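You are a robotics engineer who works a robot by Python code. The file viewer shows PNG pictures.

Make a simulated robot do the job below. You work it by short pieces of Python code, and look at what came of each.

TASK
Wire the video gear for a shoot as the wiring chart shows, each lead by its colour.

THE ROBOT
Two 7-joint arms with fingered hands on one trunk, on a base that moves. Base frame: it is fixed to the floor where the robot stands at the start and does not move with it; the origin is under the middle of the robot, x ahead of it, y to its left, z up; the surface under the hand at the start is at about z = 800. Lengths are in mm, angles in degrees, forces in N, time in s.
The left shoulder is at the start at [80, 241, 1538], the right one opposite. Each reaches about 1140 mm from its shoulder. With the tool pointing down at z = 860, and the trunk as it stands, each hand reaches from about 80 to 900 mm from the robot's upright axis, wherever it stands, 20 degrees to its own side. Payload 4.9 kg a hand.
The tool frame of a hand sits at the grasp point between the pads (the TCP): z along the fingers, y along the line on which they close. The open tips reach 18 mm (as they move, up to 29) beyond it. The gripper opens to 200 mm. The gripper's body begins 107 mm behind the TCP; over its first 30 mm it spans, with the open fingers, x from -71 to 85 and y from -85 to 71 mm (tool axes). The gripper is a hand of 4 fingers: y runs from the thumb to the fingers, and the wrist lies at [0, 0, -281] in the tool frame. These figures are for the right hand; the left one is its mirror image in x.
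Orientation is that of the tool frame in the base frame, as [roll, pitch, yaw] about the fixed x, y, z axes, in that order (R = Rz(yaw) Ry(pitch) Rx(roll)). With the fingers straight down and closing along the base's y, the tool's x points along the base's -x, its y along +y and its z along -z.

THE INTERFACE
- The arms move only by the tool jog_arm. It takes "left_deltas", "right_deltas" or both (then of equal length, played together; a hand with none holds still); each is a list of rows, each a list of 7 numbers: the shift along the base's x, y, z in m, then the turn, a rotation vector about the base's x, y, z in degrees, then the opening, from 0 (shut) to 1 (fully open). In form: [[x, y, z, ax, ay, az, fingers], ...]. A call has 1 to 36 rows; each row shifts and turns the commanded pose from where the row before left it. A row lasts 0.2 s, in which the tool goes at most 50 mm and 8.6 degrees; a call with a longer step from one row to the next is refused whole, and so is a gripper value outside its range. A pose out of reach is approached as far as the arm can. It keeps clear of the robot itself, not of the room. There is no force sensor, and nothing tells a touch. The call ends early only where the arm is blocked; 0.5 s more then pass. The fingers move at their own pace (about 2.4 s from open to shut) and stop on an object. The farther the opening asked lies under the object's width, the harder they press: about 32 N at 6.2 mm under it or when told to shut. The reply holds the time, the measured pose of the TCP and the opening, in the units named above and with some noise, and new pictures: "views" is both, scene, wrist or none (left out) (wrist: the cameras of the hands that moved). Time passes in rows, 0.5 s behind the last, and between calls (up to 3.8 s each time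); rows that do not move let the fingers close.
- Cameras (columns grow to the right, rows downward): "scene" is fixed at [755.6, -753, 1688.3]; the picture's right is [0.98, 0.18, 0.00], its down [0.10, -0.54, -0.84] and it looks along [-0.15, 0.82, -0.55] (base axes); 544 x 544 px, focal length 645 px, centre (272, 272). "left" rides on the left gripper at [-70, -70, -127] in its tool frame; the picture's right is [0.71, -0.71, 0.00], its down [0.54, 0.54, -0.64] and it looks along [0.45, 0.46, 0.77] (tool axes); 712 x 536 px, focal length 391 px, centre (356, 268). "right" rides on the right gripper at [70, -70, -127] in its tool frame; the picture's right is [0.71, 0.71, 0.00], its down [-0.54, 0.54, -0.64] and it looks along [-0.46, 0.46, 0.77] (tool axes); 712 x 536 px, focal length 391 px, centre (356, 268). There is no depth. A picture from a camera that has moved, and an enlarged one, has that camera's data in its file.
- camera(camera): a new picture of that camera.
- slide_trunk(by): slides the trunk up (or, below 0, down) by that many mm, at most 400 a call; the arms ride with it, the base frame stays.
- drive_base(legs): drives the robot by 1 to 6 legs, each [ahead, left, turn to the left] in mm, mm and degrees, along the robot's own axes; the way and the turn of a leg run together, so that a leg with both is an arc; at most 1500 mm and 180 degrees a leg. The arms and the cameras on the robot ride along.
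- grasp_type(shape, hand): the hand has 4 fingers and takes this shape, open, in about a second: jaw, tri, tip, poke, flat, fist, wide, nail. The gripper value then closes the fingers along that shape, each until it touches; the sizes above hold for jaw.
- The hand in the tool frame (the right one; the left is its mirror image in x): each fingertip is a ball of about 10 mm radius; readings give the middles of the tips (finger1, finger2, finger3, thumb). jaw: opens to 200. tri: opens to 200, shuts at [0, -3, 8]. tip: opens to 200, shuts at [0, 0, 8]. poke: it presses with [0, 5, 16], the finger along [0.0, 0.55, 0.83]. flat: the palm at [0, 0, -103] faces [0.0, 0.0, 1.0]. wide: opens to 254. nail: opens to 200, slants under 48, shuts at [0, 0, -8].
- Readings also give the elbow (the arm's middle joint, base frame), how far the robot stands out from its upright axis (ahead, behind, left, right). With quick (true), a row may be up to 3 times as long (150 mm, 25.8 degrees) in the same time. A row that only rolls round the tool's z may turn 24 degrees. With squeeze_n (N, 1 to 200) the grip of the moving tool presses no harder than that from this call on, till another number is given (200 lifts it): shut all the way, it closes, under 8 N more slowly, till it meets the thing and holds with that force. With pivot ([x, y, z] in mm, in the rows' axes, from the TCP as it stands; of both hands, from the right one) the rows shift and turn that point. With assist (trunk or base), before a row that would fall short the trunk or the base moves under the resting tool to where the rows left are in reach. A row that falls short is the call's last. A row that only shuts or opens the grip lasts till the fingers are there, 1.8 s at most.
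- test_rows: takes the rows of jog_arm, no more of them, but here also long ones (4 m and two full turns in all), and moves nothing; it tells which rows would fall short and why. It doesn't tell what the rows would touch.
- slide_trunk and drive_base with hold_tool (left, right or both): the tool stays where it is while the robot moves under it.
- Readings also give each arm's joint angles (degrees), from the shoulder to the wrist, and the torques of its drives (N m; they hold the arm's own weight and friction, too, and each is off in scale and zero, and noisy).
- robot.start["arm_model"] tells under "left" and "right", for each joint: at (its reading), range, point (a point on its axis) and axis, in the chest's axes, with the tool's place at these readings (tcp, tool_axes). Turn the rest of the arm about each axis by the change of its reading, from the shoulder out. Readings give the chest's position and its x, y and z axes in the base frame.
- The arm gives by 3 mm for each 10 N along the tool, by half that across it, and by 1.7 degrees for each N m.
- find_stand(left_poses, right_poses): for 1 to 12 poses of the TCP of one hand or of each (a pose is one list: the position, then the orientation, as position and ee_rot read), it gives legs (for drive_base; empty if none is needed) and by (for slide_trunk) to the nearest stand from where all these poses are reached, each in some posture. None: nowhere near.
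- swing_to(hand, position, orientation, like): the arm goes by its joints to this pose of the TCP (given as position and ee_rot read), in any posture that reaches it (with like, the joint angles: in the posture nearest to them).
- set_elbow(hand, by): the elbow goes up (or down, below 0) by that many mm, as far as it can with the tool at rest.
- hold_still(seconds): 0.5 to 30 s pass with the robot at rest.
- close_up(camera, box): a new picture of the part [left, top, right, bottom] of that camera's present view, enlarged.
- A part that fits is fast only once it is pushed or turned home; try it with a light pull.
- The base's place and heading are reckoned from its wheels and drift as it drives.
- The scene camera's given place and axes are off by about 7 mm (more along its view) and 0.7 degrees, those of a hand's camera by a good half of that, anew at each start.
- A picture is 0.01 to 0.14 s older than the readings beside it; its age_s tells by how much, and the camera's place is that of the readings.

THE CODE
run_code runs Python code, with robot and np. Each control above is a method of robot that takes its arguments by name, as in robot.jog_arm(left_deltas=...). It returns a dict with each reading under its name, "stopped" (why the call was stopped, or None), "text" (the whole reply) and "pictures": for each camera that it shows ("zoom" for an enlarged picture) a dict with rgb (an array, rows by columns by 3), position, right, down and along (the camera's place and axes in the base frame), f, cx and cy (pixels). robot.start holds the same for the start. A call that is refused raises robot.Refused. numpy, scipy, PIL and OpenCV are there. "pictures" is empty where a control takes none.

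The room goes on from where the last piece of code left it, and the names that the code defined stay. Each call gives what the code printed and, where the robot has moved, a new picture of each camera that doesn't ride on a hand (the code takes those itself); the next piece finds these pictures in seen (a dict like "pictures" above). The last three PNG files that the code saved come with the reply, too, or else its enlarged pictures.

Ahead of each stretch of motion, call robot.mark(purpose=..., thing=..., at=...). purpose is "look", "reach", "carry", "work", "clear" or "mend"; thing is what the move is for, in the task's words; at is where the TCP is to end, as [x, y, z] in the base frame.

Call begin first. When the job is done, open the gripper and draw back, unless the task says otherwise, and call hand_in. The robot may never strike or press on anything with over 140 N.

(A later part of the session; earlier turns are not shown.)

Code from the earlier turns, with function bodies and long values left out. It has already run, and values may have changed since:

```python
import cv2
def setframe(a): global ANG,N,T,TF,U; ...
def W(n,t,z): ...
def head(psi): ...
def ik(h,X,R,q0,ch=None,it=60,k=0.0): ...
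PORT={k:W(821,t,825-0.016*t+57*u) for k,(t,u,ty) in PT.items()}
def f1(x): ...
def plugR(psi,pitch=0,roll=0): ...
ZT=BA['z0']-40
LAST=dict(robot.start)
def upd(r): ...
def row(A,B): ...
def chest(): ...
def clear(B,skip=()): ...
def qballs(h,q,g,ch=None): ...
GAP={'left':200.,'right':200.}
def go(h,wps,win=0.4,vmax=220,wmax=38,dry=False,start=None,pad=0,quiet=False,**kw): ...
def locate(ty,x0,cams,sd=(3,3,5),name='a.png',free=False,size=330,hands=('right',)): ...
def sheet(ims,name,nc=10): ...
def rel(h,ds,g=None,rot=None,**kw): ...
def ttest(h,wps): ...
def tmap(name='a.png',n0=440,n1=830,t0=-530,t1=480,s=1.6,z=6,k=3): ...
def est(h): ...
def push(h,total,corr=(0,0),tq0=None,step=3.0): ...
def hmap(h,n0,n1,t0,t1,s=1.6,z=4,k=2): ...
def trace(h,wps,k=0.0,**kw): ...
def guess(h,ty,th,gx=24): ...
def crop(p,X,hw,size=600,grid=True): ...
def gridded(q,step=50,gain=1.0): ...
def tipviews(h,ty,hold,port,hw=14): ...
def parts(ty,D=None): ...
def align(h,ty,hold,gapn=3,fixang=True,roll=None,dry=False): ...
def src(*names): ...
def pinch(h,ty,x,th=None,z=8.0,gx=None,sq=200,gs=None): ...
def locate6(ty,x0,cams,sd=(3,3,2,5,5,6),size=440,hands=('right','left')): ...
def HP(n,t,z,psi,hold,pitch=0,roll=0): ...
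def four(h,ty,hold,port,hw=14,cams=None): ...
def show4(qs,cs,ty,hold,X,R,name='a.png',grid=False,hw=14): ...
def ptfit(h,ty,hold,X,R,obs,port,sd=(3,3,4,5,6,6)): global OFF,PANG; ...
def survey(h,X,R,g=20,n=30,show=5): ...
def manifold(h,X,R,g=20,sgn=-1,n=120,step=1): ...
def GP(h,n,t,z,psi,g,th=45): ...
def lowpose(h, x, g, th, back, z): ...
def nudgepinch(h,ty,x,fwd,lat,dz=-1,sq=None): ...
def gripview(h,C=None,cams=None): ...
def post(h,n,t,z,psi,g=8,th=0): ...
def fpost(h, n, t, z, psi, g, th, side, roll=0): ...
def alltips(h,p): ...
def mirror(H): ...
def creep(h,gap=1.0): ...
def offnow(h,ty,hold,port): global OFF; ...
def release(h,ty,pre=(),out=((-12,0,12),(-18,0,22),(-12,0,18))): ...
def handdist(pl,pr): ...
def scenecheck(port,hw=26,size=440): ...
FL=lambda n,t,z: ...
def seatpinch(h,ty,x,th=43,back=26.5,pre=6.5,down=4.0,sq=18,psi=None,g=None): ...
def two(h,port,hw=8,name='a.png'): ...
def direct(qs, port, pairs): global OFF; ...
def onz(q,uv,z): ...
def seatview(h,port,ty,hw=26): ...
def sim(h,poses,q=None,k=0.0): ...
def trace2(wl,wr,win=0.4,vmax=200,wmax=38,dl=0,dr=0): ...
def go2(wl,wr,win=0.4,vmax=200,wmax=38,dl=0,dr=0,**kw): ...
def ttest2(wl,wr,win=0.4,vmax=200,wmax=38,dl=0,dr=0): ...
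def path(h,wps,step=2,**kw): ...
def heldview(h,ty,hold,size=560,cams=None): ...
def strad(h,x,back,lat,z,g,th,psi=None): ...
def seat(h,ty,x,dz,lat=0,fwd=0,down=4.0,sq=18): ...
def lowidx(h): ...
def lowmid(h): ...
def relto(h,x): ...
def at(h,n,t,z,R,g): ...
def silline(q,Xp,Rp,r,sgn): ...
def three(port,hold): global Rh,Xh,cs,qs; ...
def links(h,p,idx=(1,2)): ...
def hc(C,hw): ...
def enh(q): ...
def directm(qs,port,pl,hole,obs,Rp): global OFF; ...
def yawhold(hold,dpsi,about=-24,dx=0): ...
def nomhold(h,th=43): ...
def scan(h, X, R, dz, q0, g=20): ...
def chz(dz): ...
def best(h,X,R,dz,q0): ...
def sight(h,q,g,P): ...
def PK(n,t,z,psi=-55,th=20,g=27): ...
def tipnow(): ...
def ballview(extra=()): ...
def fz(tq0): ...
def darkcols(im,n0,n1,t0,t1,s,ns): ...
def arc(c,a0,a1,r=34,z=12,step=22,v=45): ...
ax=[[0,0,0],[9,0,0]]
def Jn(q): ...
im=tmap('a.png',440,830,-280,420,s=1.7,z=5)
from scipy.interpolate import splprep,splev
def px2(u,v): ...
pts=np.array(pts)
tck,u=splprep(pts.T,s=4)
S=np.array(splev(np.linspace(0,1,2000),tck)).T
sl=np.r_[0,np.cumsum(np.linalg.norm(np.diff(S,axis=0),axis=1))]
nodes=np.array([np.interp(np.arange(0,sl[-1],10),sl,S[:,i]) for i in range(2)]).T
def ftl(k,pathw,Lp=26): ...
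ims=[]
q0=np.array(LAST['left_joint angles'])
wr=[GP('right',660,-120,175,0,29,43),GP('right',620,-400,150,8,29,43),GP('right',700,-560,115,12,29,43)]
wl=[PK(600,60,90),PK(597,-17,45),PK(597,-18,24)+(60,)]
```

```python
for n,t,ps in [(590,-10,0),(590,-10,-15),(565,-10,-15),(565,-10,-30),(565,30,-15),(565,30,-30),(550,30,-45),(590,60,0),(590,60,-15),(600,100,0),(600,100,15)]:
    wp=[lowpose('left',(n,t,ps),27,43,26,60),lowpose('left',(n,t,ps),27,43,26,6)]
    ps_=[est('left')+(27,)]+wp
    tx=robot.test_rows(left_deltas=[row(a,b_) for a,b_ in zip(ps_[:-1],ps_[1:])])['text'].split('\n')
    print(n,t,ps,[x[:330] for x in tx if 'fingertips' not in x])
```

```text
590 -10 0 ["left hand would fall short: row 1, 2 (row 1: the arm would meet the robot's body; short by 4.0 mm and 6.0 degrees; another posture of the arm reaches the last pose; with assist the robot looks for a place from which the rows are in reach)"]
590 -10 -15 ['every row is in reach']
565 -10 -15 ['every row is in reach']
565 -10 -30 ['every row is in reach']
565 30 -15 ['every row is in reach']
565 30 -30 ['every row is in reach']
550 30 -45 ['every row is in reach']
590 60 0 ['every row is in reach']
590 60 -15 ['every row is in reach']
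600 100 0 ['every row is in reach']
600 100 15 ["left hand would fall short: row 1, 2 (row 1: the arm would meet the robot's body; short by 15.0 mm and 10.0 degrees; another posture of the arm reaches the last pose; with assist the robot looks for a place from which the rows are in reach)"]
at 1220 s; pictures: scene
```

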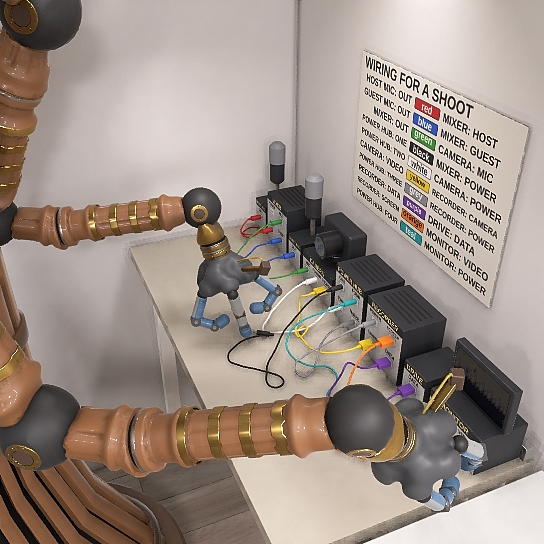

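```python
h='left'
print(ttest(h,[PK(595,-16,12.3),PK(540,-12,12.3),PK(495,50,12.3)]))
TQ0=list(LAST['left_joint torques'])
robot.mark(purpose='work',thing='drag the black lead so that its loose plug lies free',at=[float(v) for v in PK(538,-12,12.3)[0]])
go(h,[PK(595,-16,12.4)+(40,)],win=0.2,quiet=True)
print(f1(tipnow()),fz(TQ0))
go(h,[PK(538,-12,12.2)+(50,)],win=0.2,quiet=True)
print(f1(tipnow()),fz(TQ0))
im=tmap('a.png',440,760,-230,200,s=2.4,z=4)
```

```text
['every row is in reach']
[596.2, -16.3, 12.8] [1.6, -0.3, -4.9]
[539.8, -10.8, 12.8] [-2.0, -0.2, -5.1]
at 1223 s; pictures: scene, a.png
```

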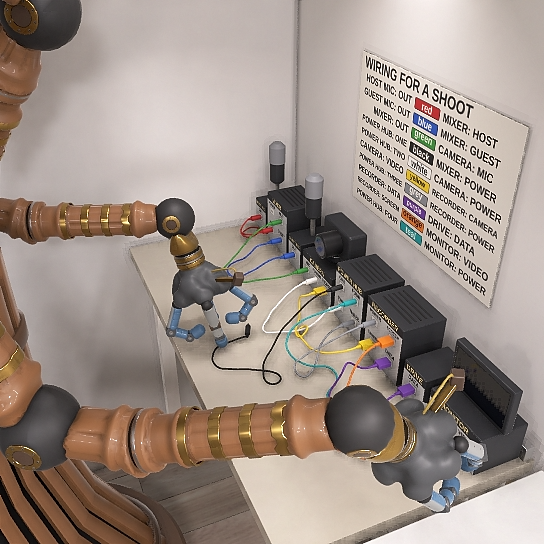

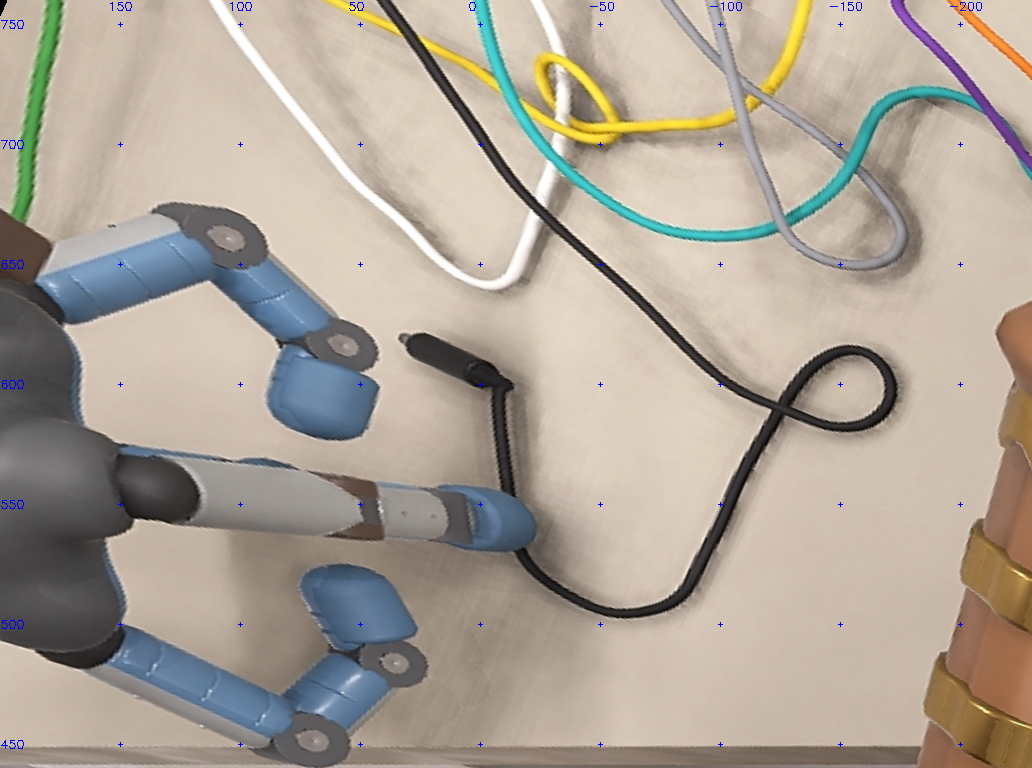

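```python
robot.mark(purpose='work',thing='drag the black lead so that its loose plug lies free',at=[float(v) for v in PK(522,62,12.3)[0]])
go(h,[PK(526,20,12.2)+(50,),PK(522,62,12.2)+(50,)],win=0.2,quiet=True)
print(f1(tipnow()),fz(TQ0))
im=tmap('a.png',440,760,-230,200,s=2.4,z=4)
```

```text
[519.5, 62.7, 12.5] [-0.7, 3.4, -3.4]
at 1225 s; pictures: scene, a.png
```

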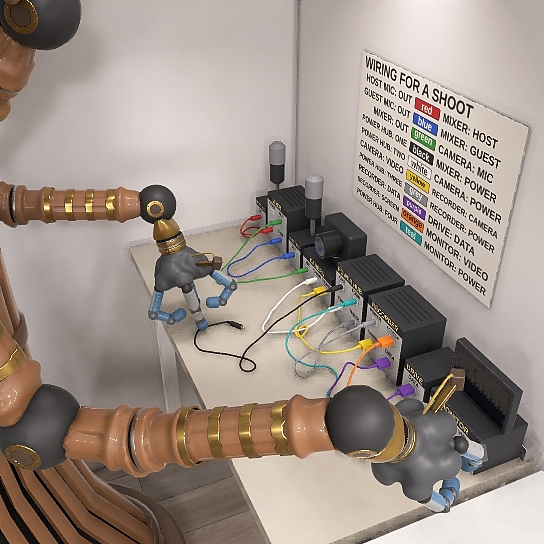

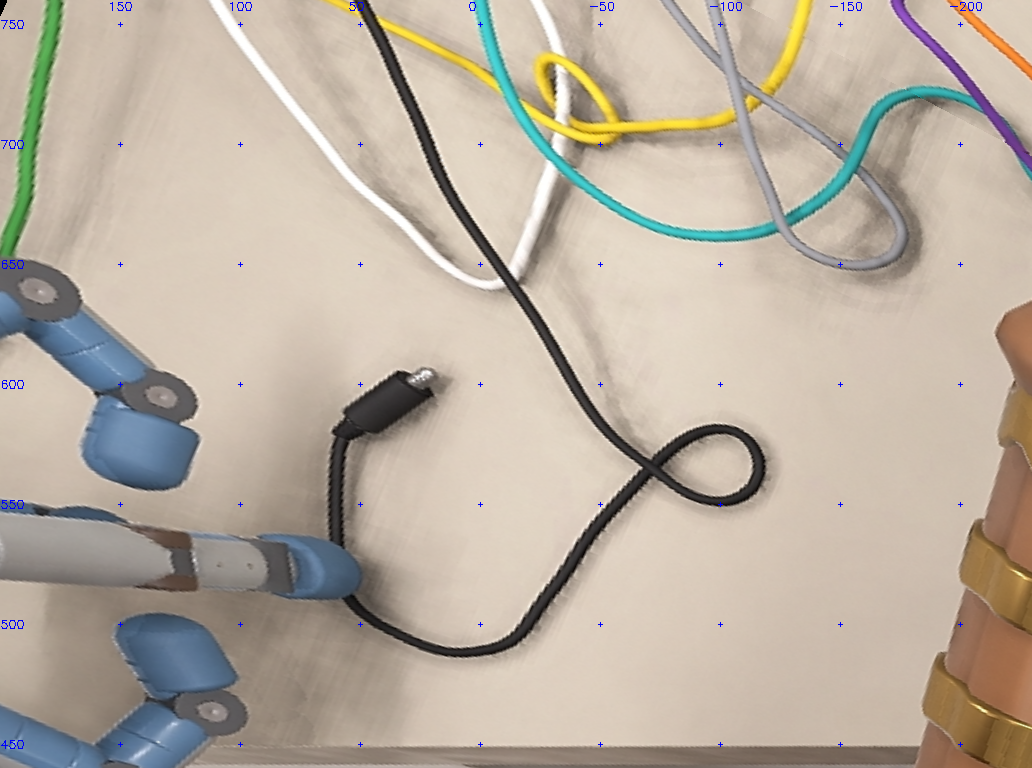

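```python
x=(599,25,-55)
top=lowpose(h,x,27,43,35,125)
wp=[PK(520,62,30)+(80,),PK(535,62,80),top]
trace(h,wp)
robot.mark(purpose='reach',thing='loose plug of the black lead',at=[float(v) for v in top[0]])
go(h,wp)
print(f1(est(h)[0]@TF-[0,0,ZT]))
x,ims=locate('b',x,['scene'],sd=(5,5,8),hands=(h,),size=500)
```

```text
8 rows; q [  3. -44.  32. 136.  54. -66.  84.] err 0 elbow t [258, 259, 259, 257, 256] clear (171, 'elbow', 'lwall')
   ['every row is in reach']
left t 1227.3 stop None gap 0.0 q [  3. -45.  32. 136.  54. -66.  83.] elb [  63.  259. 1150.] tq [-0.59, -9.36, 2.04, 13.82, 1.34, 1.21, 0.08]
  err [0.5, 1.6, -0.8] [ 0.   0.1 -0.1]
[583.3, 49.8, 141.4]
plug [590.6, 35.4, -53.9] 0.3
at 1227 s; pictures: scene, a.png
```

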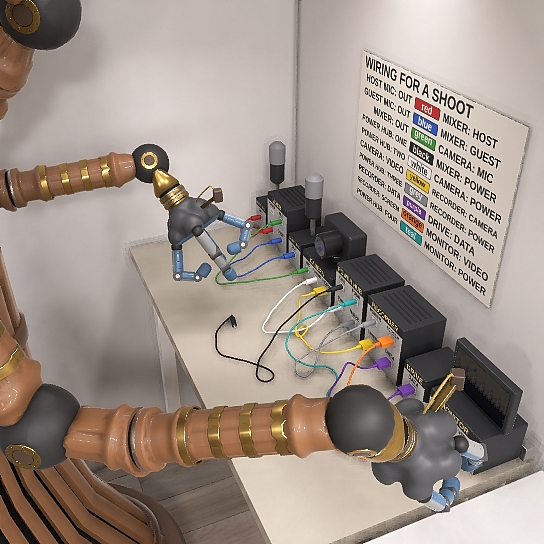

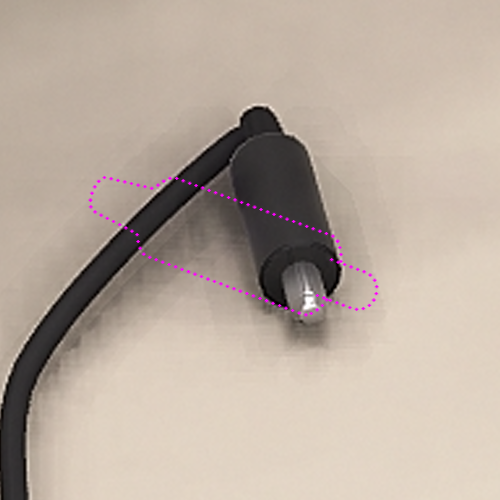

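```python
im=tmap('b.png',440,760,-230,200,s=2.4,z=5)
x,ims=locate('b',(588,36,-88),['scene'],sd=(6,6,15),hands=(h,),size=500)
```

```text
plug [588.1, 36.4, -101.0] 0.74
at 1227 s; pictures: scene, b.png, a.png
```

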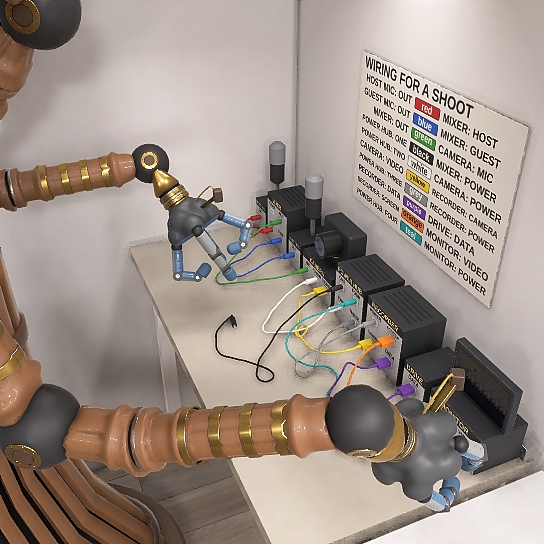

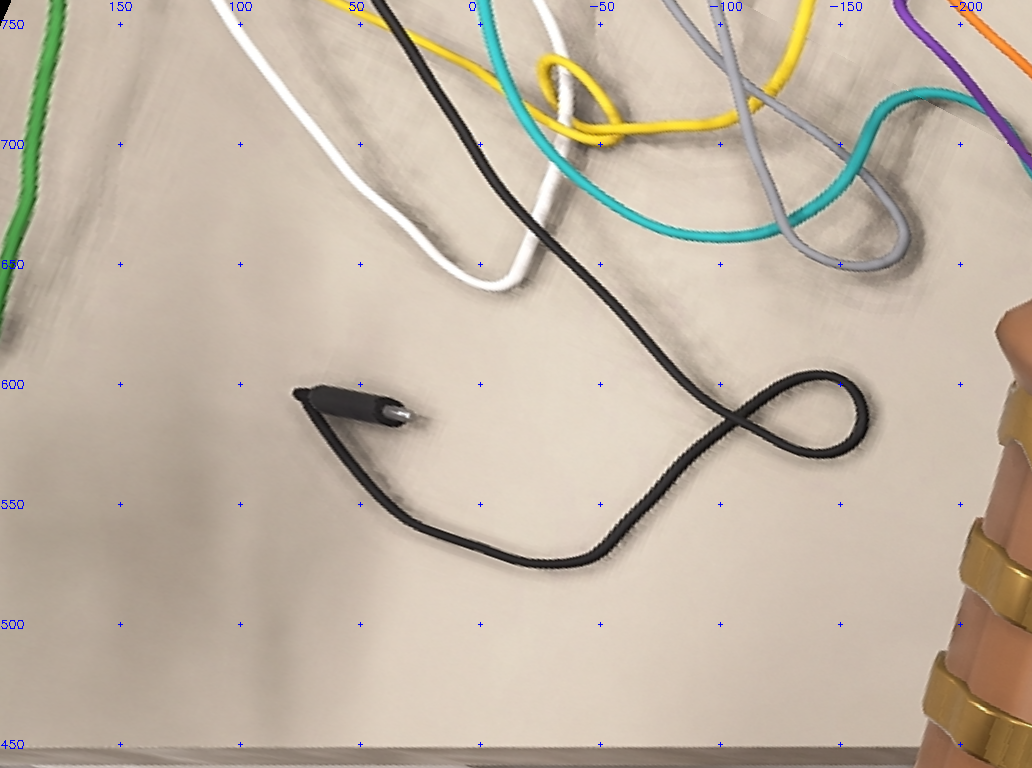

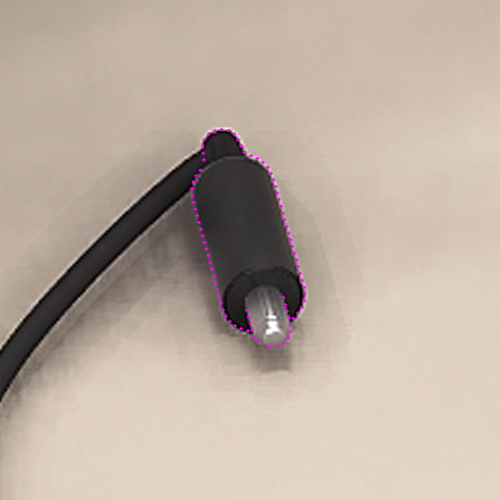

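```python
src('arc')
c=(595,73)
wp=[PK(568,39,45),PK(569,39,14)+(60,)]+[PK(c[0]+37*np.cos(np.radians(a)),c[1]+37*np.sin(np.radians(a)),13.3)+(45,) for a in (-115,-100,-85,-70,-55)]
trace(h,wp)
robot.mark(purpose='work',thing='turn the loose plug of the black lead away from its cord',at=[float(v) for v in wp[-1][0]])
go(h,wp,win=0.2,quiet=True)
print(f1(tipnow()))
im=tmap('a.png',500,720,-100,180,s=3.6,z=5)
```

```text
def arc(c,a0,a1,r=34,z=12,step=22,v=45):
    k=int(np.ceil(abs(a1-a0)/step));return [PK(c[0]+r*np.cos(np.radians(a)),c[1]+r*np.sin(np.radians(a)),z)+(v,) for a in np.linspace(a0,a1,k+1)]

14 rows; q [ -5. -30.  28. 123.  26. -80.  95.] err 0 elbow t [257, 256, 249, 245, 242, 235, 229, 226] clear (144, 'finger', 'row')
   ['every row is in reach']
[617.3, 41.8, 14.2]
at 1230 s; pictures: scene, a.png
```

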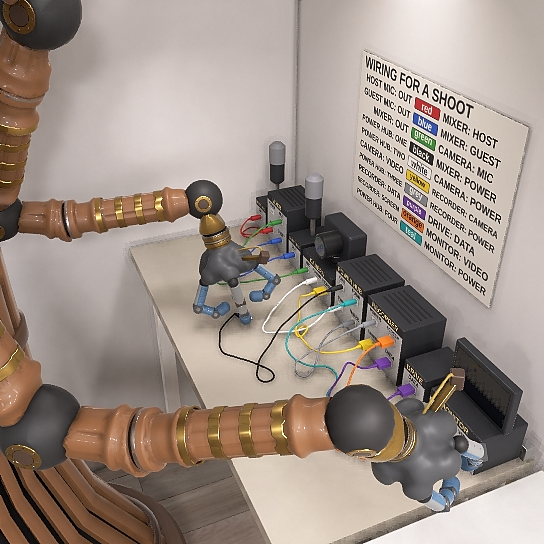

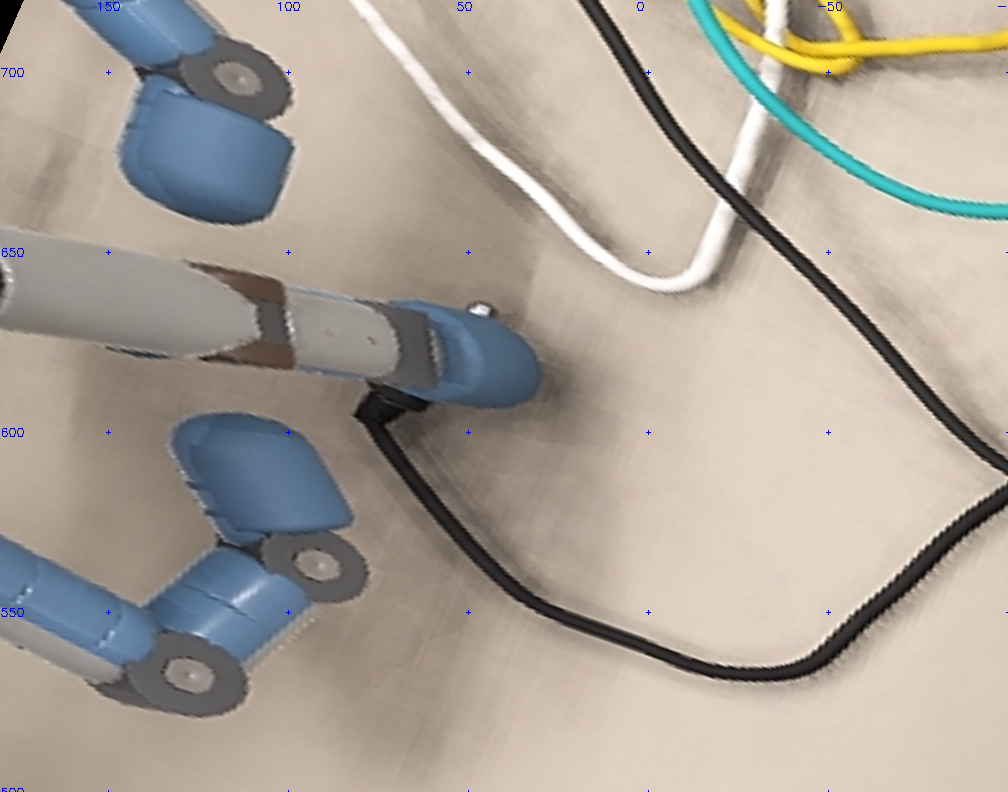

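```python
wp=[PK(625,48,13.3)+(40,),PK(631,56,13.3)+(40,)]
go(h,wp,win=0.2,quiet=True)
print(f1(tipnow()))
im=tmap('b.png',500,720,-100,180,s=3.6,z=5)
ballview()
```

```text
[630.3, 56.0, 11.4]
at 1231 s; pictures: scene, b.png, a.png
```

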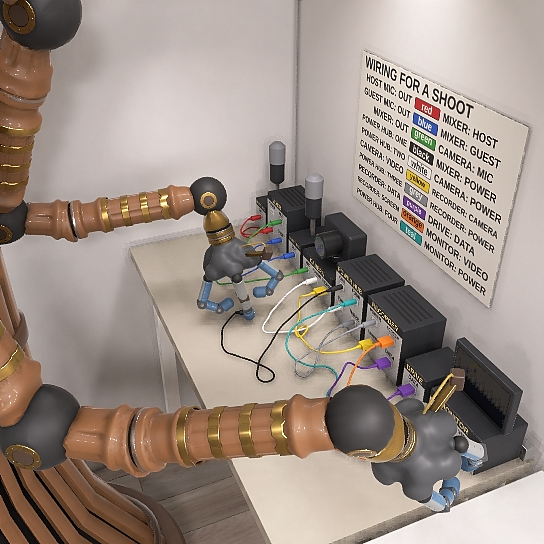

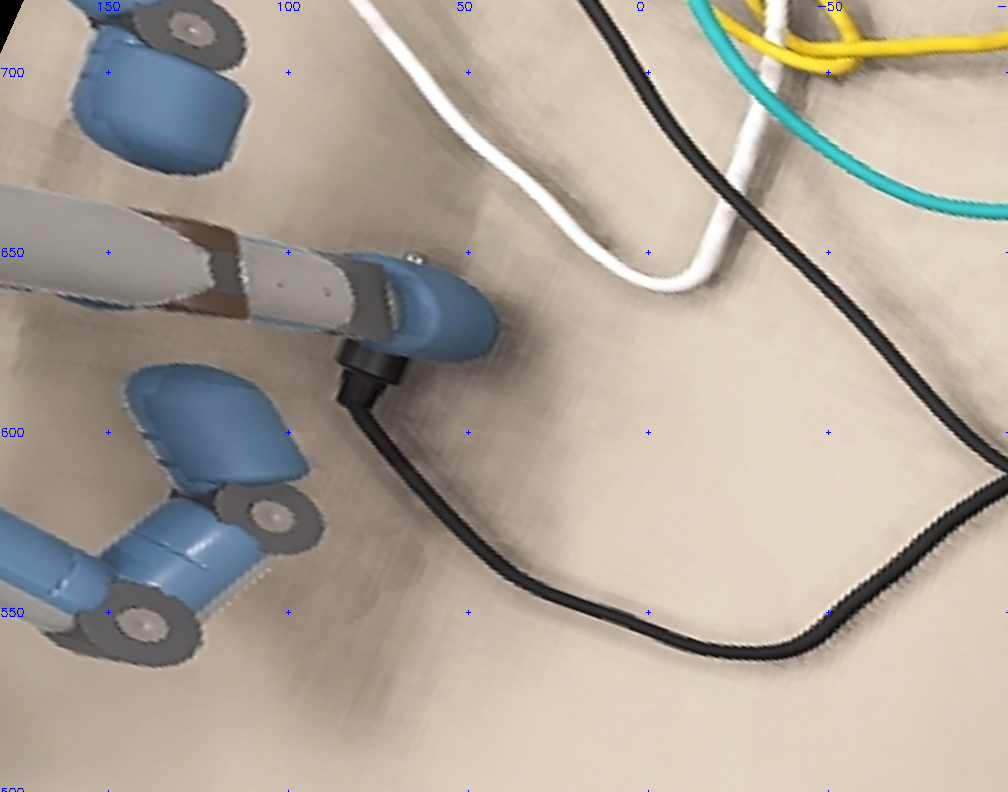

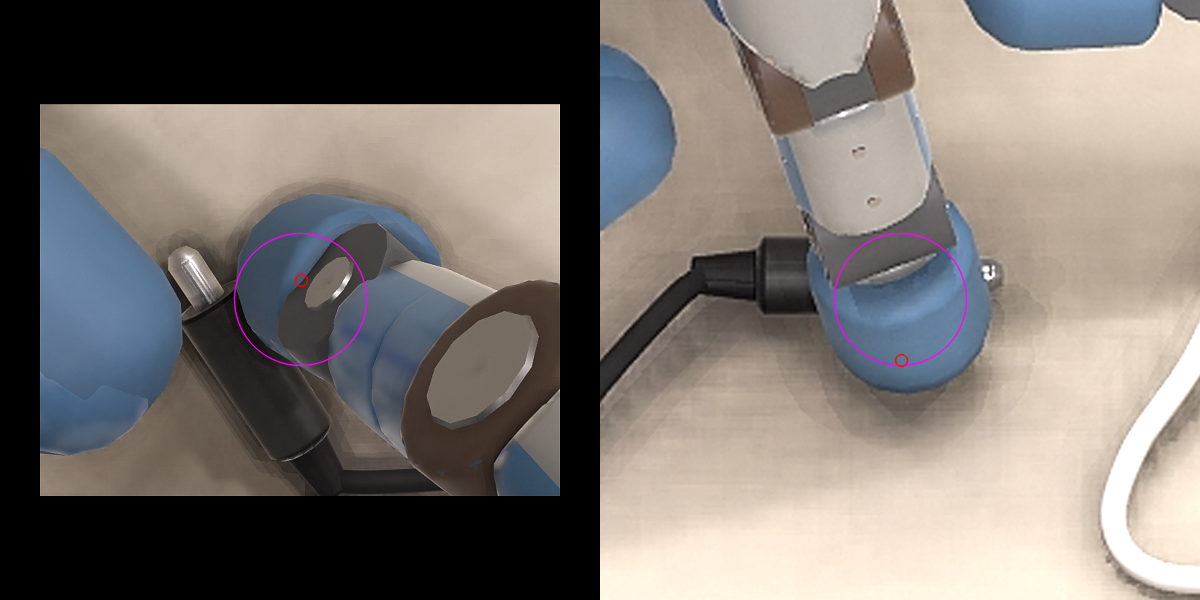

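```python
x=(641,67,-22)
top=lowpose(h,x,27,43,35,115)
wp=[PK(630,53,22)+(60,),PK(626,54,60),top]
trace(h,wp)
print(ttest(h,wp+[lowpose(h,x,27,43,26,6)]))
robot.mark(purpose='reach',thing='loose plug of the black lead',at=[float(v) for v in lowpose(h,x,29,43,26,6)[0]])
go(h,wp)
x,ims=locate('b',x,['scene'],sd=(5,5,12),hands=(h,),size=500)
im=tmap('b.png',500,720,-100,180,s=3.6,z=5)
```

```text
10 rows; q [ 18. -45.  16. 139.  25. -54. 114.] err 0 elbow t [218, 218, 221, 216, 196, 180] clear (130, 'finger', 'row')
   ['every row is in reach']
['every row is in reach']
left t 1233.8 stop None gap 0.0 q [ 11. -48.  18. 139.  24. -50. 120.] elb [  26.  218. 1158.] tq [-1.45, -9.31, 0.76, 15.11, 0.58, 1.73, 0.11]
  err [0.3, 1.3, 0.8] [ 0.1 -0.4 -0.2]
plug [641.2, 66.2, -23.4] 0.76
at 1234 s; pictures: scene, a.png, b.png
```

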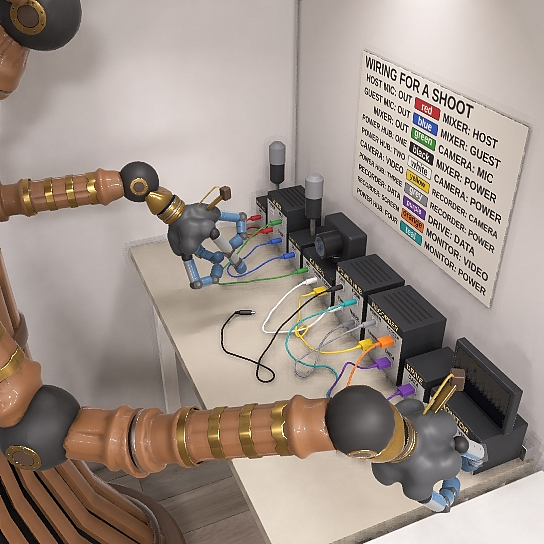

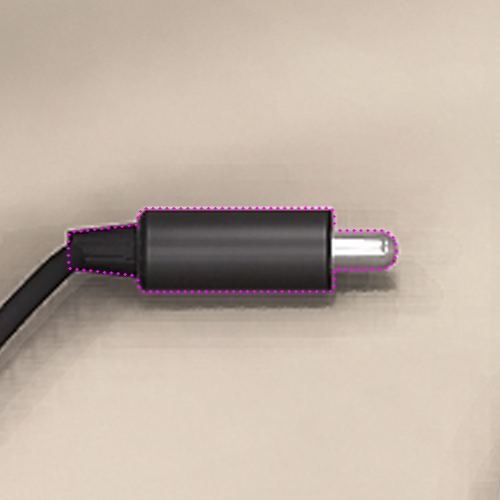

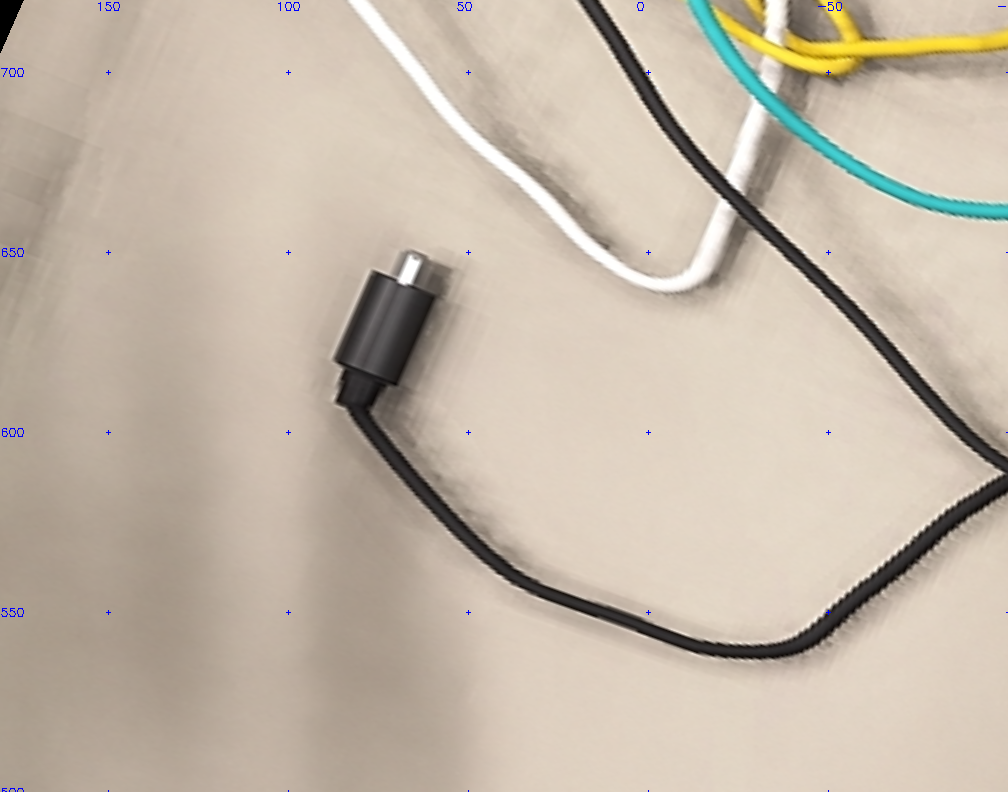

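```python
r=upd(robot.grasp_type(shape='jaw',hand='left'));print(r['left_finger_gap'],r['stopped'])
GAP['left']=29
X,R=est(h);print(f1(X@TF-[0,0,ZT]))
go(h,[lowpose(h,x,29,43,30,40)+(36,)],win=0.4)
print(LAST['left_finger_gap'],[f1(t) for t in LAST['left_fingertips']])
x2,ims=locate('b',x,[h],hands=(h,),size=600)
print(relto(h,x2))
```

```text
188.2 None
[615.1, 79.1, 132.8]
left t 1238.0 stop None gap 31.1 q [  9. -45.  17. 128.  25. -43. 117.] elb [  42.  223. 1148.] tq [-0.81, -9.03, 1.19, 15.38, 0.52, 1.57, 0.2]
  err [0.4, -0.6, 0.5] [-0.2  0.3  0.2]
31.1 [[-18.8, 0.0, 5.6], [0.2, 18.0, 4.4], [18.6, 0.8, 4.8], [0.5, -22.2, 5.6]]
plug [641.5, 66.5, -22.6] 0.67
[[-28.6, 12.2, 46.1], [-29.2, -13.0, 45.4]]
at 1238 s; pictures: scene, a.png
```

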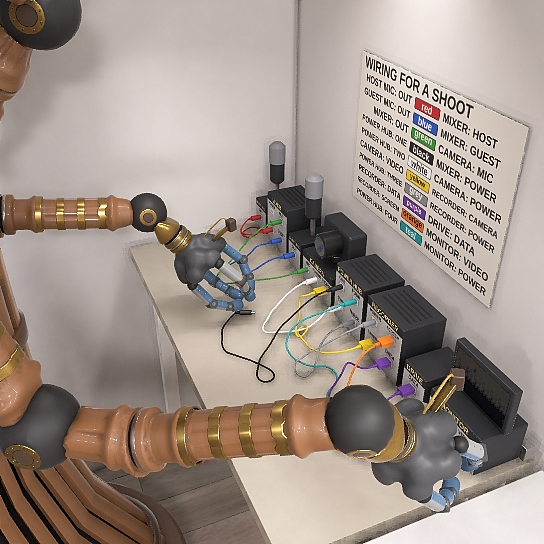

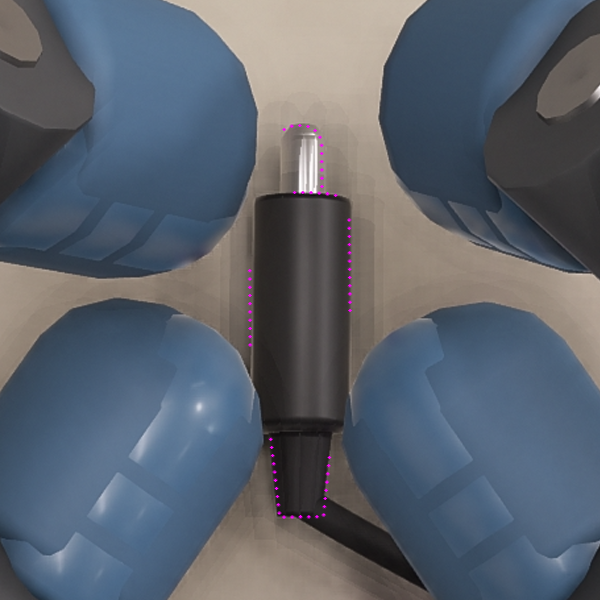

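```python
x=x2
ims=seatpinch(h,'b',x,43,back=26,g=29)
sheet(ims,'a.png')
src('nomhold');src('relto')
```

```text
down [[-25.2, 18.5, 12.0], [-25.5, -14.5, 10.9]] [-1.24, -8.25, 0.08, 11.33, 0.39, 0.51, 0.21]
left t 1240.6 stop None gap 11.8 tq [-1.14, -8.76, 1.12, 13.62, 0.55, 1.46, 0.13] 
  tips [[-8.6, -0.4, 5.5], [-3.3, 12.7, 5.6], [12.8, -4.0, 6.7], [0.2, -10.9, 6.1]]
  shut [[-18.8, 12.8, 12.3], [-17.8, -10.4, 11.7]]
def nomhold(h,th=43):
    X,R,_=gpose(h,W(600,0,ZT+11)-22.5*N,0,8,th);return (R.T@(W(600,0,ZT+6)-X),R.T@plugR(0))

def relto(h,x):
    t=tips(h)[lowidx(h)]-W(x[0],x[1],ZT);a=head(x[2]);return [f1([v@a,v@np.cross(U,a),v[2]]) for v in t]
at 1241 s; pictures: scene, a.png
```

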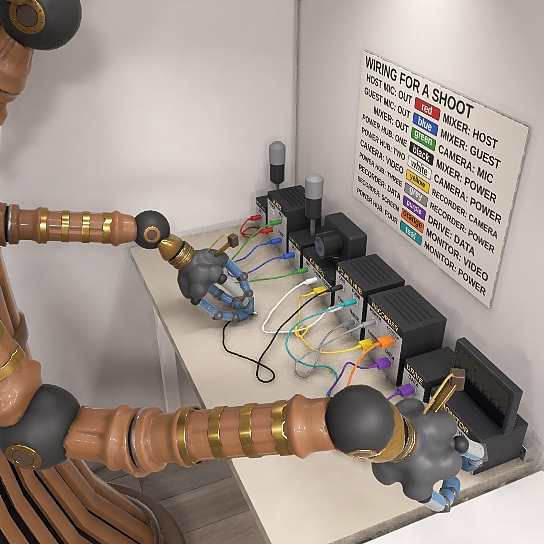

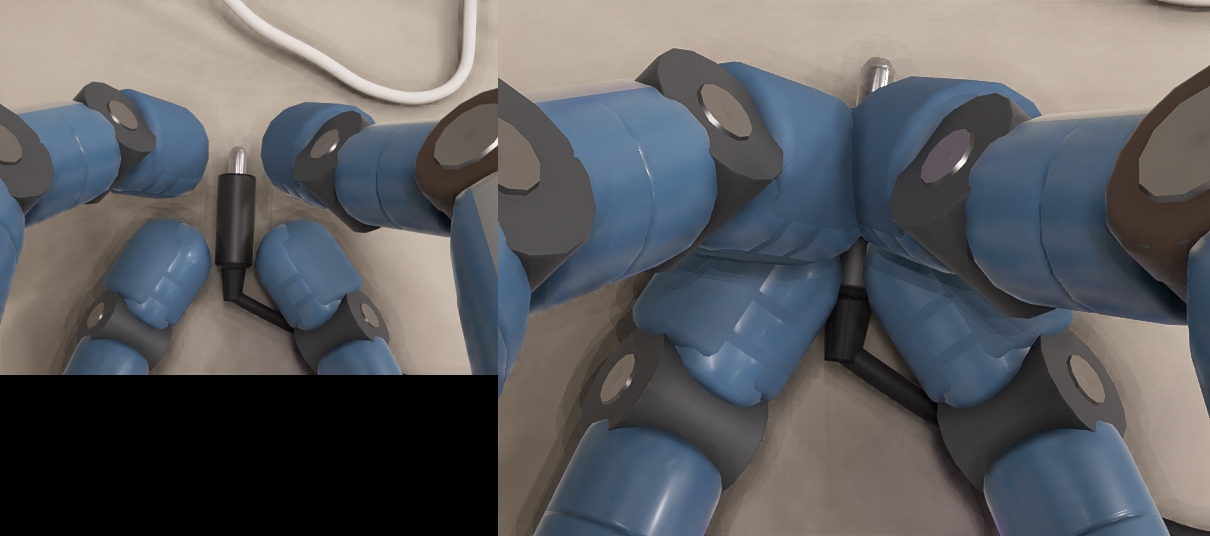

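```python
X,R=est(h);a=head(x[2]);lft=np.cross(U,a)
Xp=W(x[0],x[1],ZT+6)+a*3+lft*(1.2-2.3);Rp=plugR(x[2]-7)
hold=(R.T@(Xp-X),R.T@Rp);port='mix_power'
print(f1(PORT[port]@TF-[0,0,ZT]))
robot.mark(purpose='carry',thing='black lead plug to MIXER: POWER',at=[float(v) for v in HP(793,348.5,95,0,hold)[0]])
rel(h,[[0,0,4],[0,0,8],[0,1,12],[0,3,12]])
heldview(h,'b',hold)
```

```text
[814.6, 348.7, 95.0]
left t 1241.9 stop None gap 11.6 tq [-0.76, -6.89, 0.42, 14.97, 0.42, 1.61, 0.21] 
  tips [[-8.6, -0.4, 5.5], [-3.3, 12.7, 5.6], [12.8, -4.0, 6.7], [0.2, -10.9, 6.1]]
at 1242 s; pictures: scene, a.png
```

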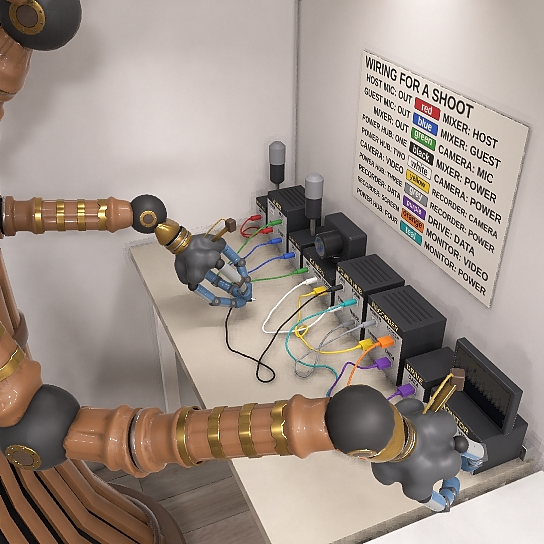

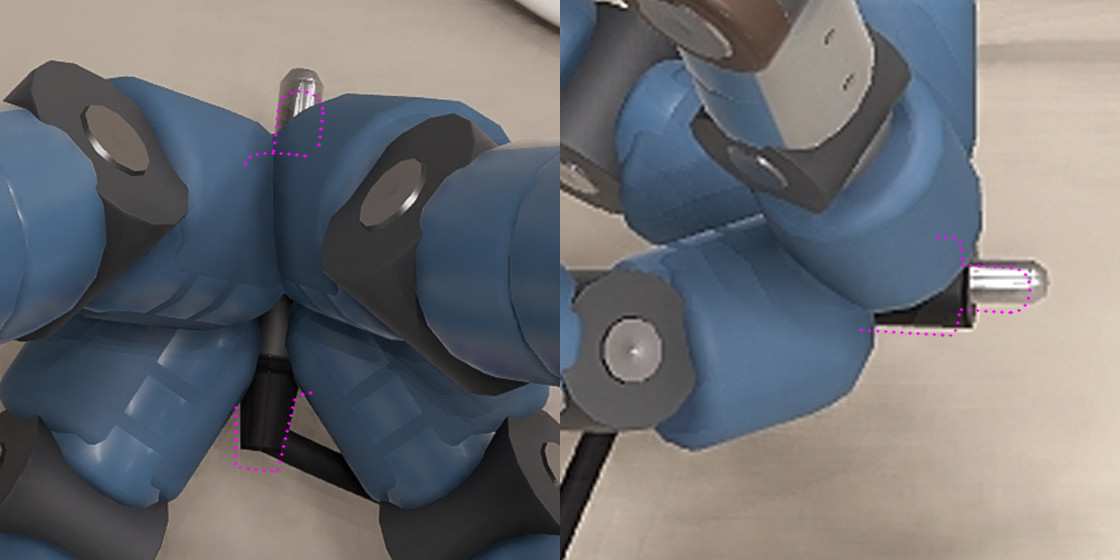

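```python
hold=(hold[0]+hold[1][:,0]*2.3,hold[1]);g=GAP[h]
print({k:f1(PORT[k]@TF-[0,0,ZT]) for k in PORT if k.startswith('mix') or k in('host','guest','hub1')})
for rl in (-16,-8,0):
    wp=[HP(660,150,105,-22,hold)+(g,130),HP(700,290,115,-8,hold,0,rl*0.6)+(g,130),HP(760,346,98,0,hold,0,rl)+(g,90),HP(793,348.7,95,0,hold,0,rl)+(g,50)]
    print('roll',rl);trace(h,wp)
    print(ttest(h,wp+[HP(820,348.7,95,0,hold,0,rl)+(g,50)]))
```

```text
{'hub1': [814.6, -36.2, 95.0], 'guest': [814.6, 208.7, 40.0], 'mix_guest': [814.6, 288.7, 40.0], 'mix_out': [814.6, 288.7, 95.0], 'mix_host': [814.6, 348.7, 40.0], 'mix_power': [814.6, 348.7, 95.0], 'host': [814.6, 428.7, 40.0]}
roll -16
20 rows; q [ -5. -21.  68. 111.  45. -65. 122.] err 0 elbow t [217, 218, 218, 221, 225, 228, 228, 224, 219, 216, 213] clear (23, 'finger', 'mixer')
   ['every row is in reach']
['every row is in reach']
roll -8
20 rows; q [  0. -21.  60. 114.  35. -63. 122.] err 0 elbow t [217, 218, 218, 219, 220, 220, 217, 212, 205, 200, 196] clear (23, 'finger', 'mixer')
   ['every row is in reach']
['every row is in reach']
roll 0
20 rows; q [  6. -21.  52. 116.  26. -61. 122.] err 0 elbow t [217, 218, 218, 218, 215, 211, 206, 199, 191, 186, 182] clear (23, 'finger', 'mixer')
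   ['every row is in reach']
['every row is in reach']
at 1242 s; pictures: scene
```

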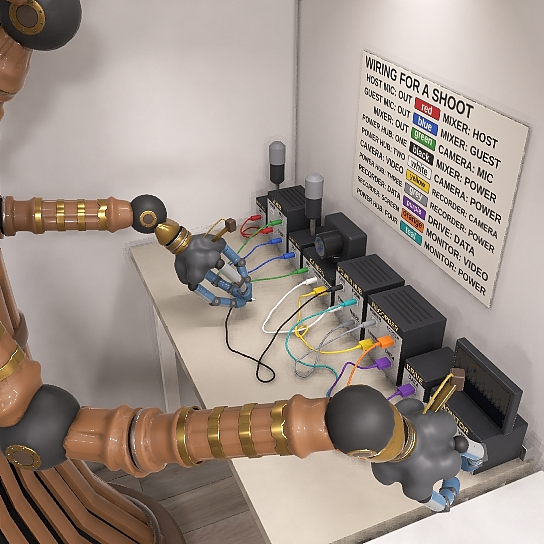

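```python
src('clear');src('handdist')
for rl in (-16,-10):
    for n in (793,820):
        X_,R_=HP(n,348.7,95,0,hold,0,rl)
        q,e=ik(h,X_,R_,np.array([-5,-21,68,111,45,-65,122.]),chest(),it=60)
        B=qballs(h,q,11)
        wall=min((round(490-(b_[0]@T)-b_[1]),b_[2]) for b_ in B)
        out=[]
        for nm,P in (('green',[PORT['mix_out']-N*s for s in (0,10,20,30,40,55)]),('red',[PORT['mix_host']-N*s for s in (0,10,20,30,40,55)])):
            out.append((nm,min((round(float(np.linalg.norm(b_[0]-p)-b_[1]-6)),b_[2]) for b_ in B for p in P)))
        print(rl,n,'wall',wall,out,clear(B,('table','mixer')))
```

```text
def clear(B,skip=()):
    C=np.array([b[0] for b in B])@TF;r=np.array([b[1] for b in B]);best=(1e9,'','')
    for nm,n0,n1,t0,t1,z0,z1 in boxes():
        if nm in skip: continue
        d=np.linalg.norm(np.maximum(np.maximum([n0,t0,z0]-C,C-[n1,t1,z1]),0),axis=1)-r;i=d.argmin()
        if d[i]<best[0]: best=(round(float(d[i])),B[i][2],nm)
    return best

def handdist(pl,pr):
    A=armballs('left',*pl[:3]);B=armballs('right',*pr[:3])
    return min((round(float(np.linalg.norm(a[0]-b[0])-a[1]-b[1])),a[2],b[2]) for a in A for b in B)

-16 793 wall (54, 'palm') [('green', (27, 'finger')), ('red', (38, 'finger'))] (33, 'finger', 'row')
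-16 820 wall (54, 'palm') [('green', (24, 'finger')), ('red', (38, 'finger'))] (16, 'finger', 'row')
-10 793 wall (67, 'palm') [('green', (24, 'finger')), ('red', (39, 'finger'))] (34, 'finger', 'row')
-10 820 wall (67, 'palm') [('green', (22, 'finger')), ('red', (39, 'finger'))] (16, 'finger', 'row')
at 1242 s; pictures: none, as the robot has not moved
```

```python
rl=-16
wp=[HP(660,150,105,-22,hold)+(g,130),HP(700,290,115,-8,hold,0,rl*0.6)+(g,130),HP(760,346,98,0,hold,0,rl)+(g,90),HP(793,348.7,95,0,hold,0,rl)+(g,50)]
go(h,wp)
print([f1(t) for t in LAST['left_fingertips']])
qs,cs,X,R=four(h,'b',hold,port)
show4(qs,cs,'b',hold,X,R,grid=True)
```

```text
left t 1246.9 stop None gap 11.3 q [ -6. -23.  67. 112.  45. -65. 123.] elb [ 198.  223. 1068.] tq [-0.75, -5.2, 3.47, 14.85, 1.09, 1.41, 0.18]
  err [2.1, -0.8, 0.6] [ 0.   0.6 -0.1]
[[-8.6, -0.4, 5.5], [-2.9, 13.0, 6.4], [12.8, -4.0, 6.7], [0.2, -10.9, 6.1]]
at 1247 s; pictures: scene, a.png
```

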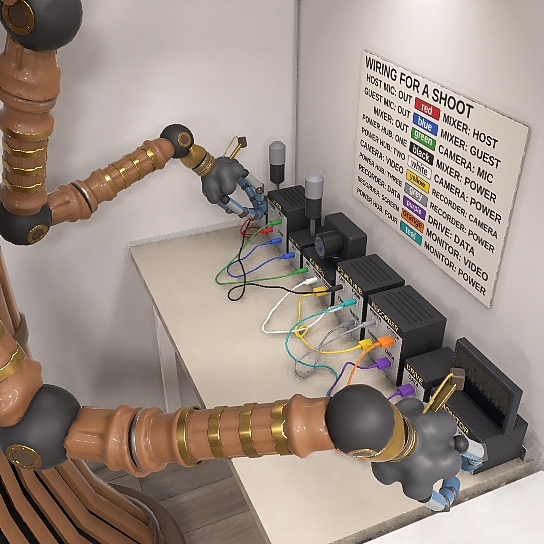

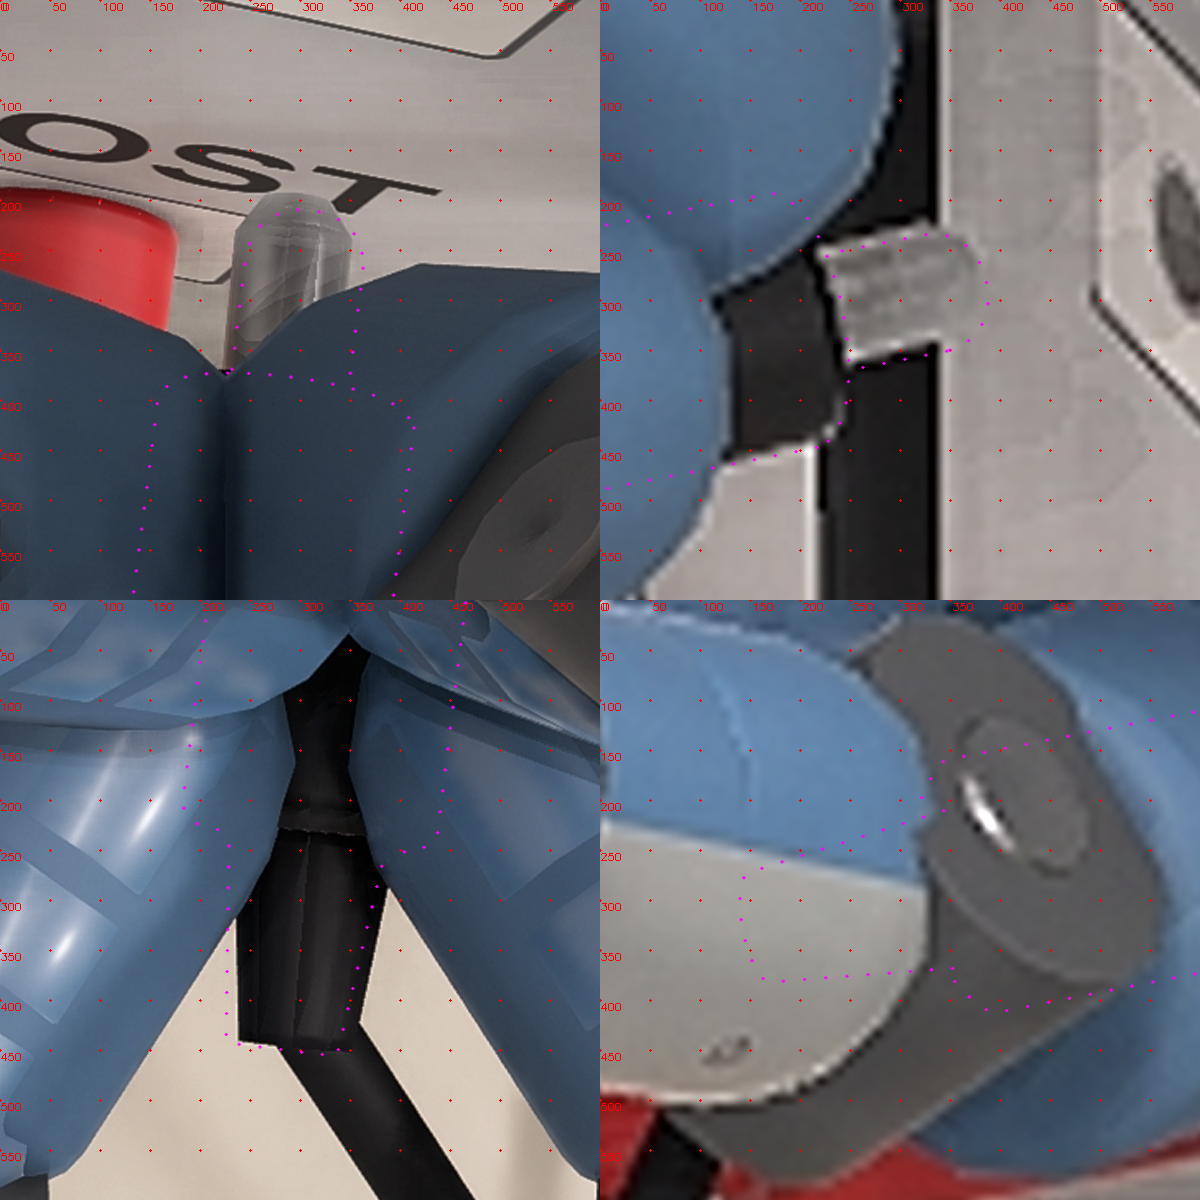

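```python
obs=[(qs[0],(6.25,0,0),(293,250),3),(qs[0],ax,(284,350),4),(qs[1],ax,(235,305),4),(qs[1],(6.25,0,0),(325,282),5),(qs[2],(-37.6,0,0),(296,446),4)]
hold=ptfit(h,'b',hold,X,R,obs,port,sd=(2,2,1.2,4,4,6))
r=align(h,'b',hold,3,roll=-16)
print(r['stopped'],LAST[h+'_joint angles'])
offnow(h,'b',hold,port)
q2=two(h,port,8)
for q in q2: print(np.round(Jn(q),1))
```

```text
x [0.5, -0.2, -0.3, 1.5, 1.5, 0.0] res [-0.2, 3.2, 0.1, 0.6, 0.7, -0.1, 0.2, -3.4] sd [0.2, 0.1, 0.9, 0.3, 1.9, 6.0] 
tip-port [-10.2, -0.0, 0.7] [1.8, 0.4, -15.9]
None [-8.8, -22.3, 70.4, 110.5, 45.9, -65.9, 121.9]
  off [-2.5 -0.8 -0.3] [0.3, 0.3, -16.0] 0 q [-8.8, -22.3, 70.4, 110.5, 45.9, -65.9, 121.9]
[[  3.7 -35.9  10.3]
 [-36.9  -6.3  -8.8]]
[[ 34.4 -14.9  -0.1]
 [ -7.  -16.  -33.3]]
at 1248 s; pictures: scene, a.png
```

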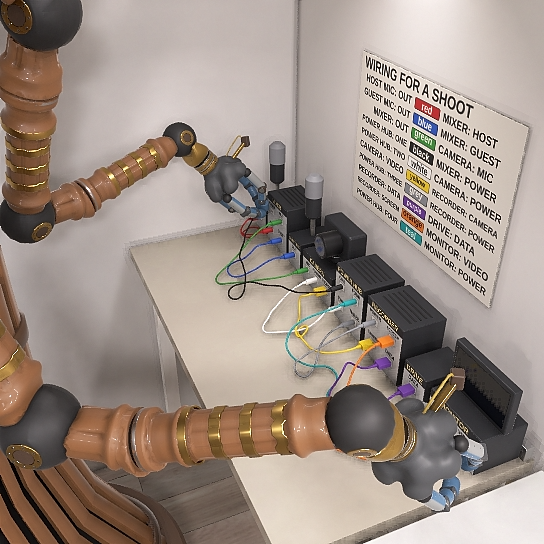

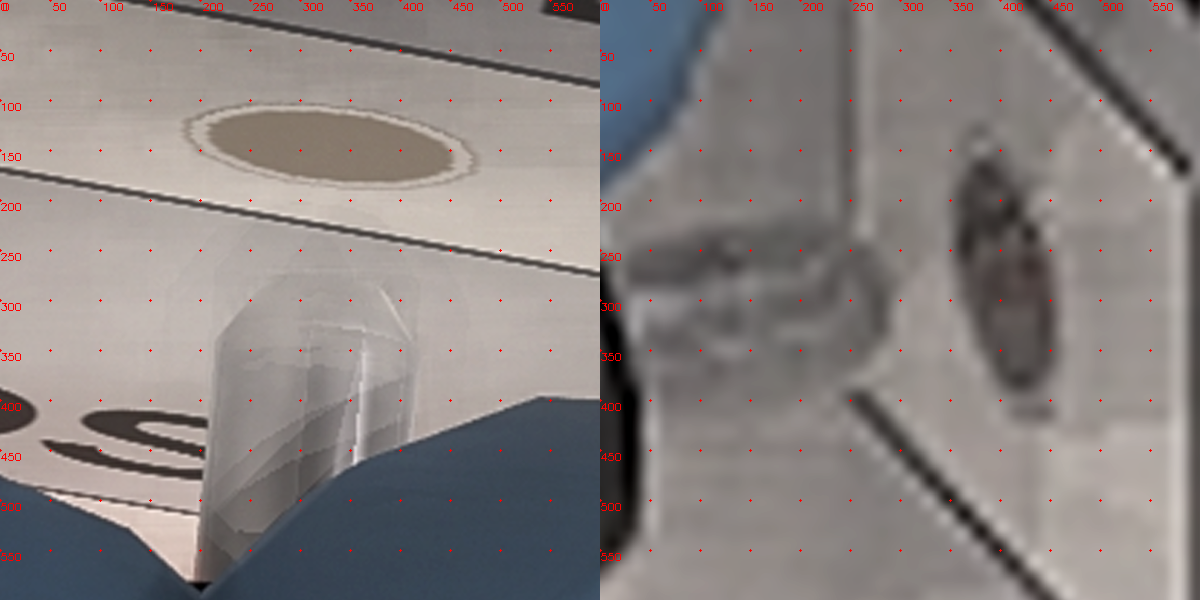

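```python
a0=np.array([314,368])+2.75*Jn(q2[0])[:,0];a1=np.array([197,312])+2.75*Jn(q2[1])[:,0]
o=direct(q2,port,[((331,146),a0),((405,275),a1)])
```

```text
tip-hole [-3.3 -0.1  0.2] res [-0.2, 0.6, 0.6, -0.2] sd/3px [0.1 0.1 0.1]
at 1248 s; pictures: none, as the robot has not moved
```

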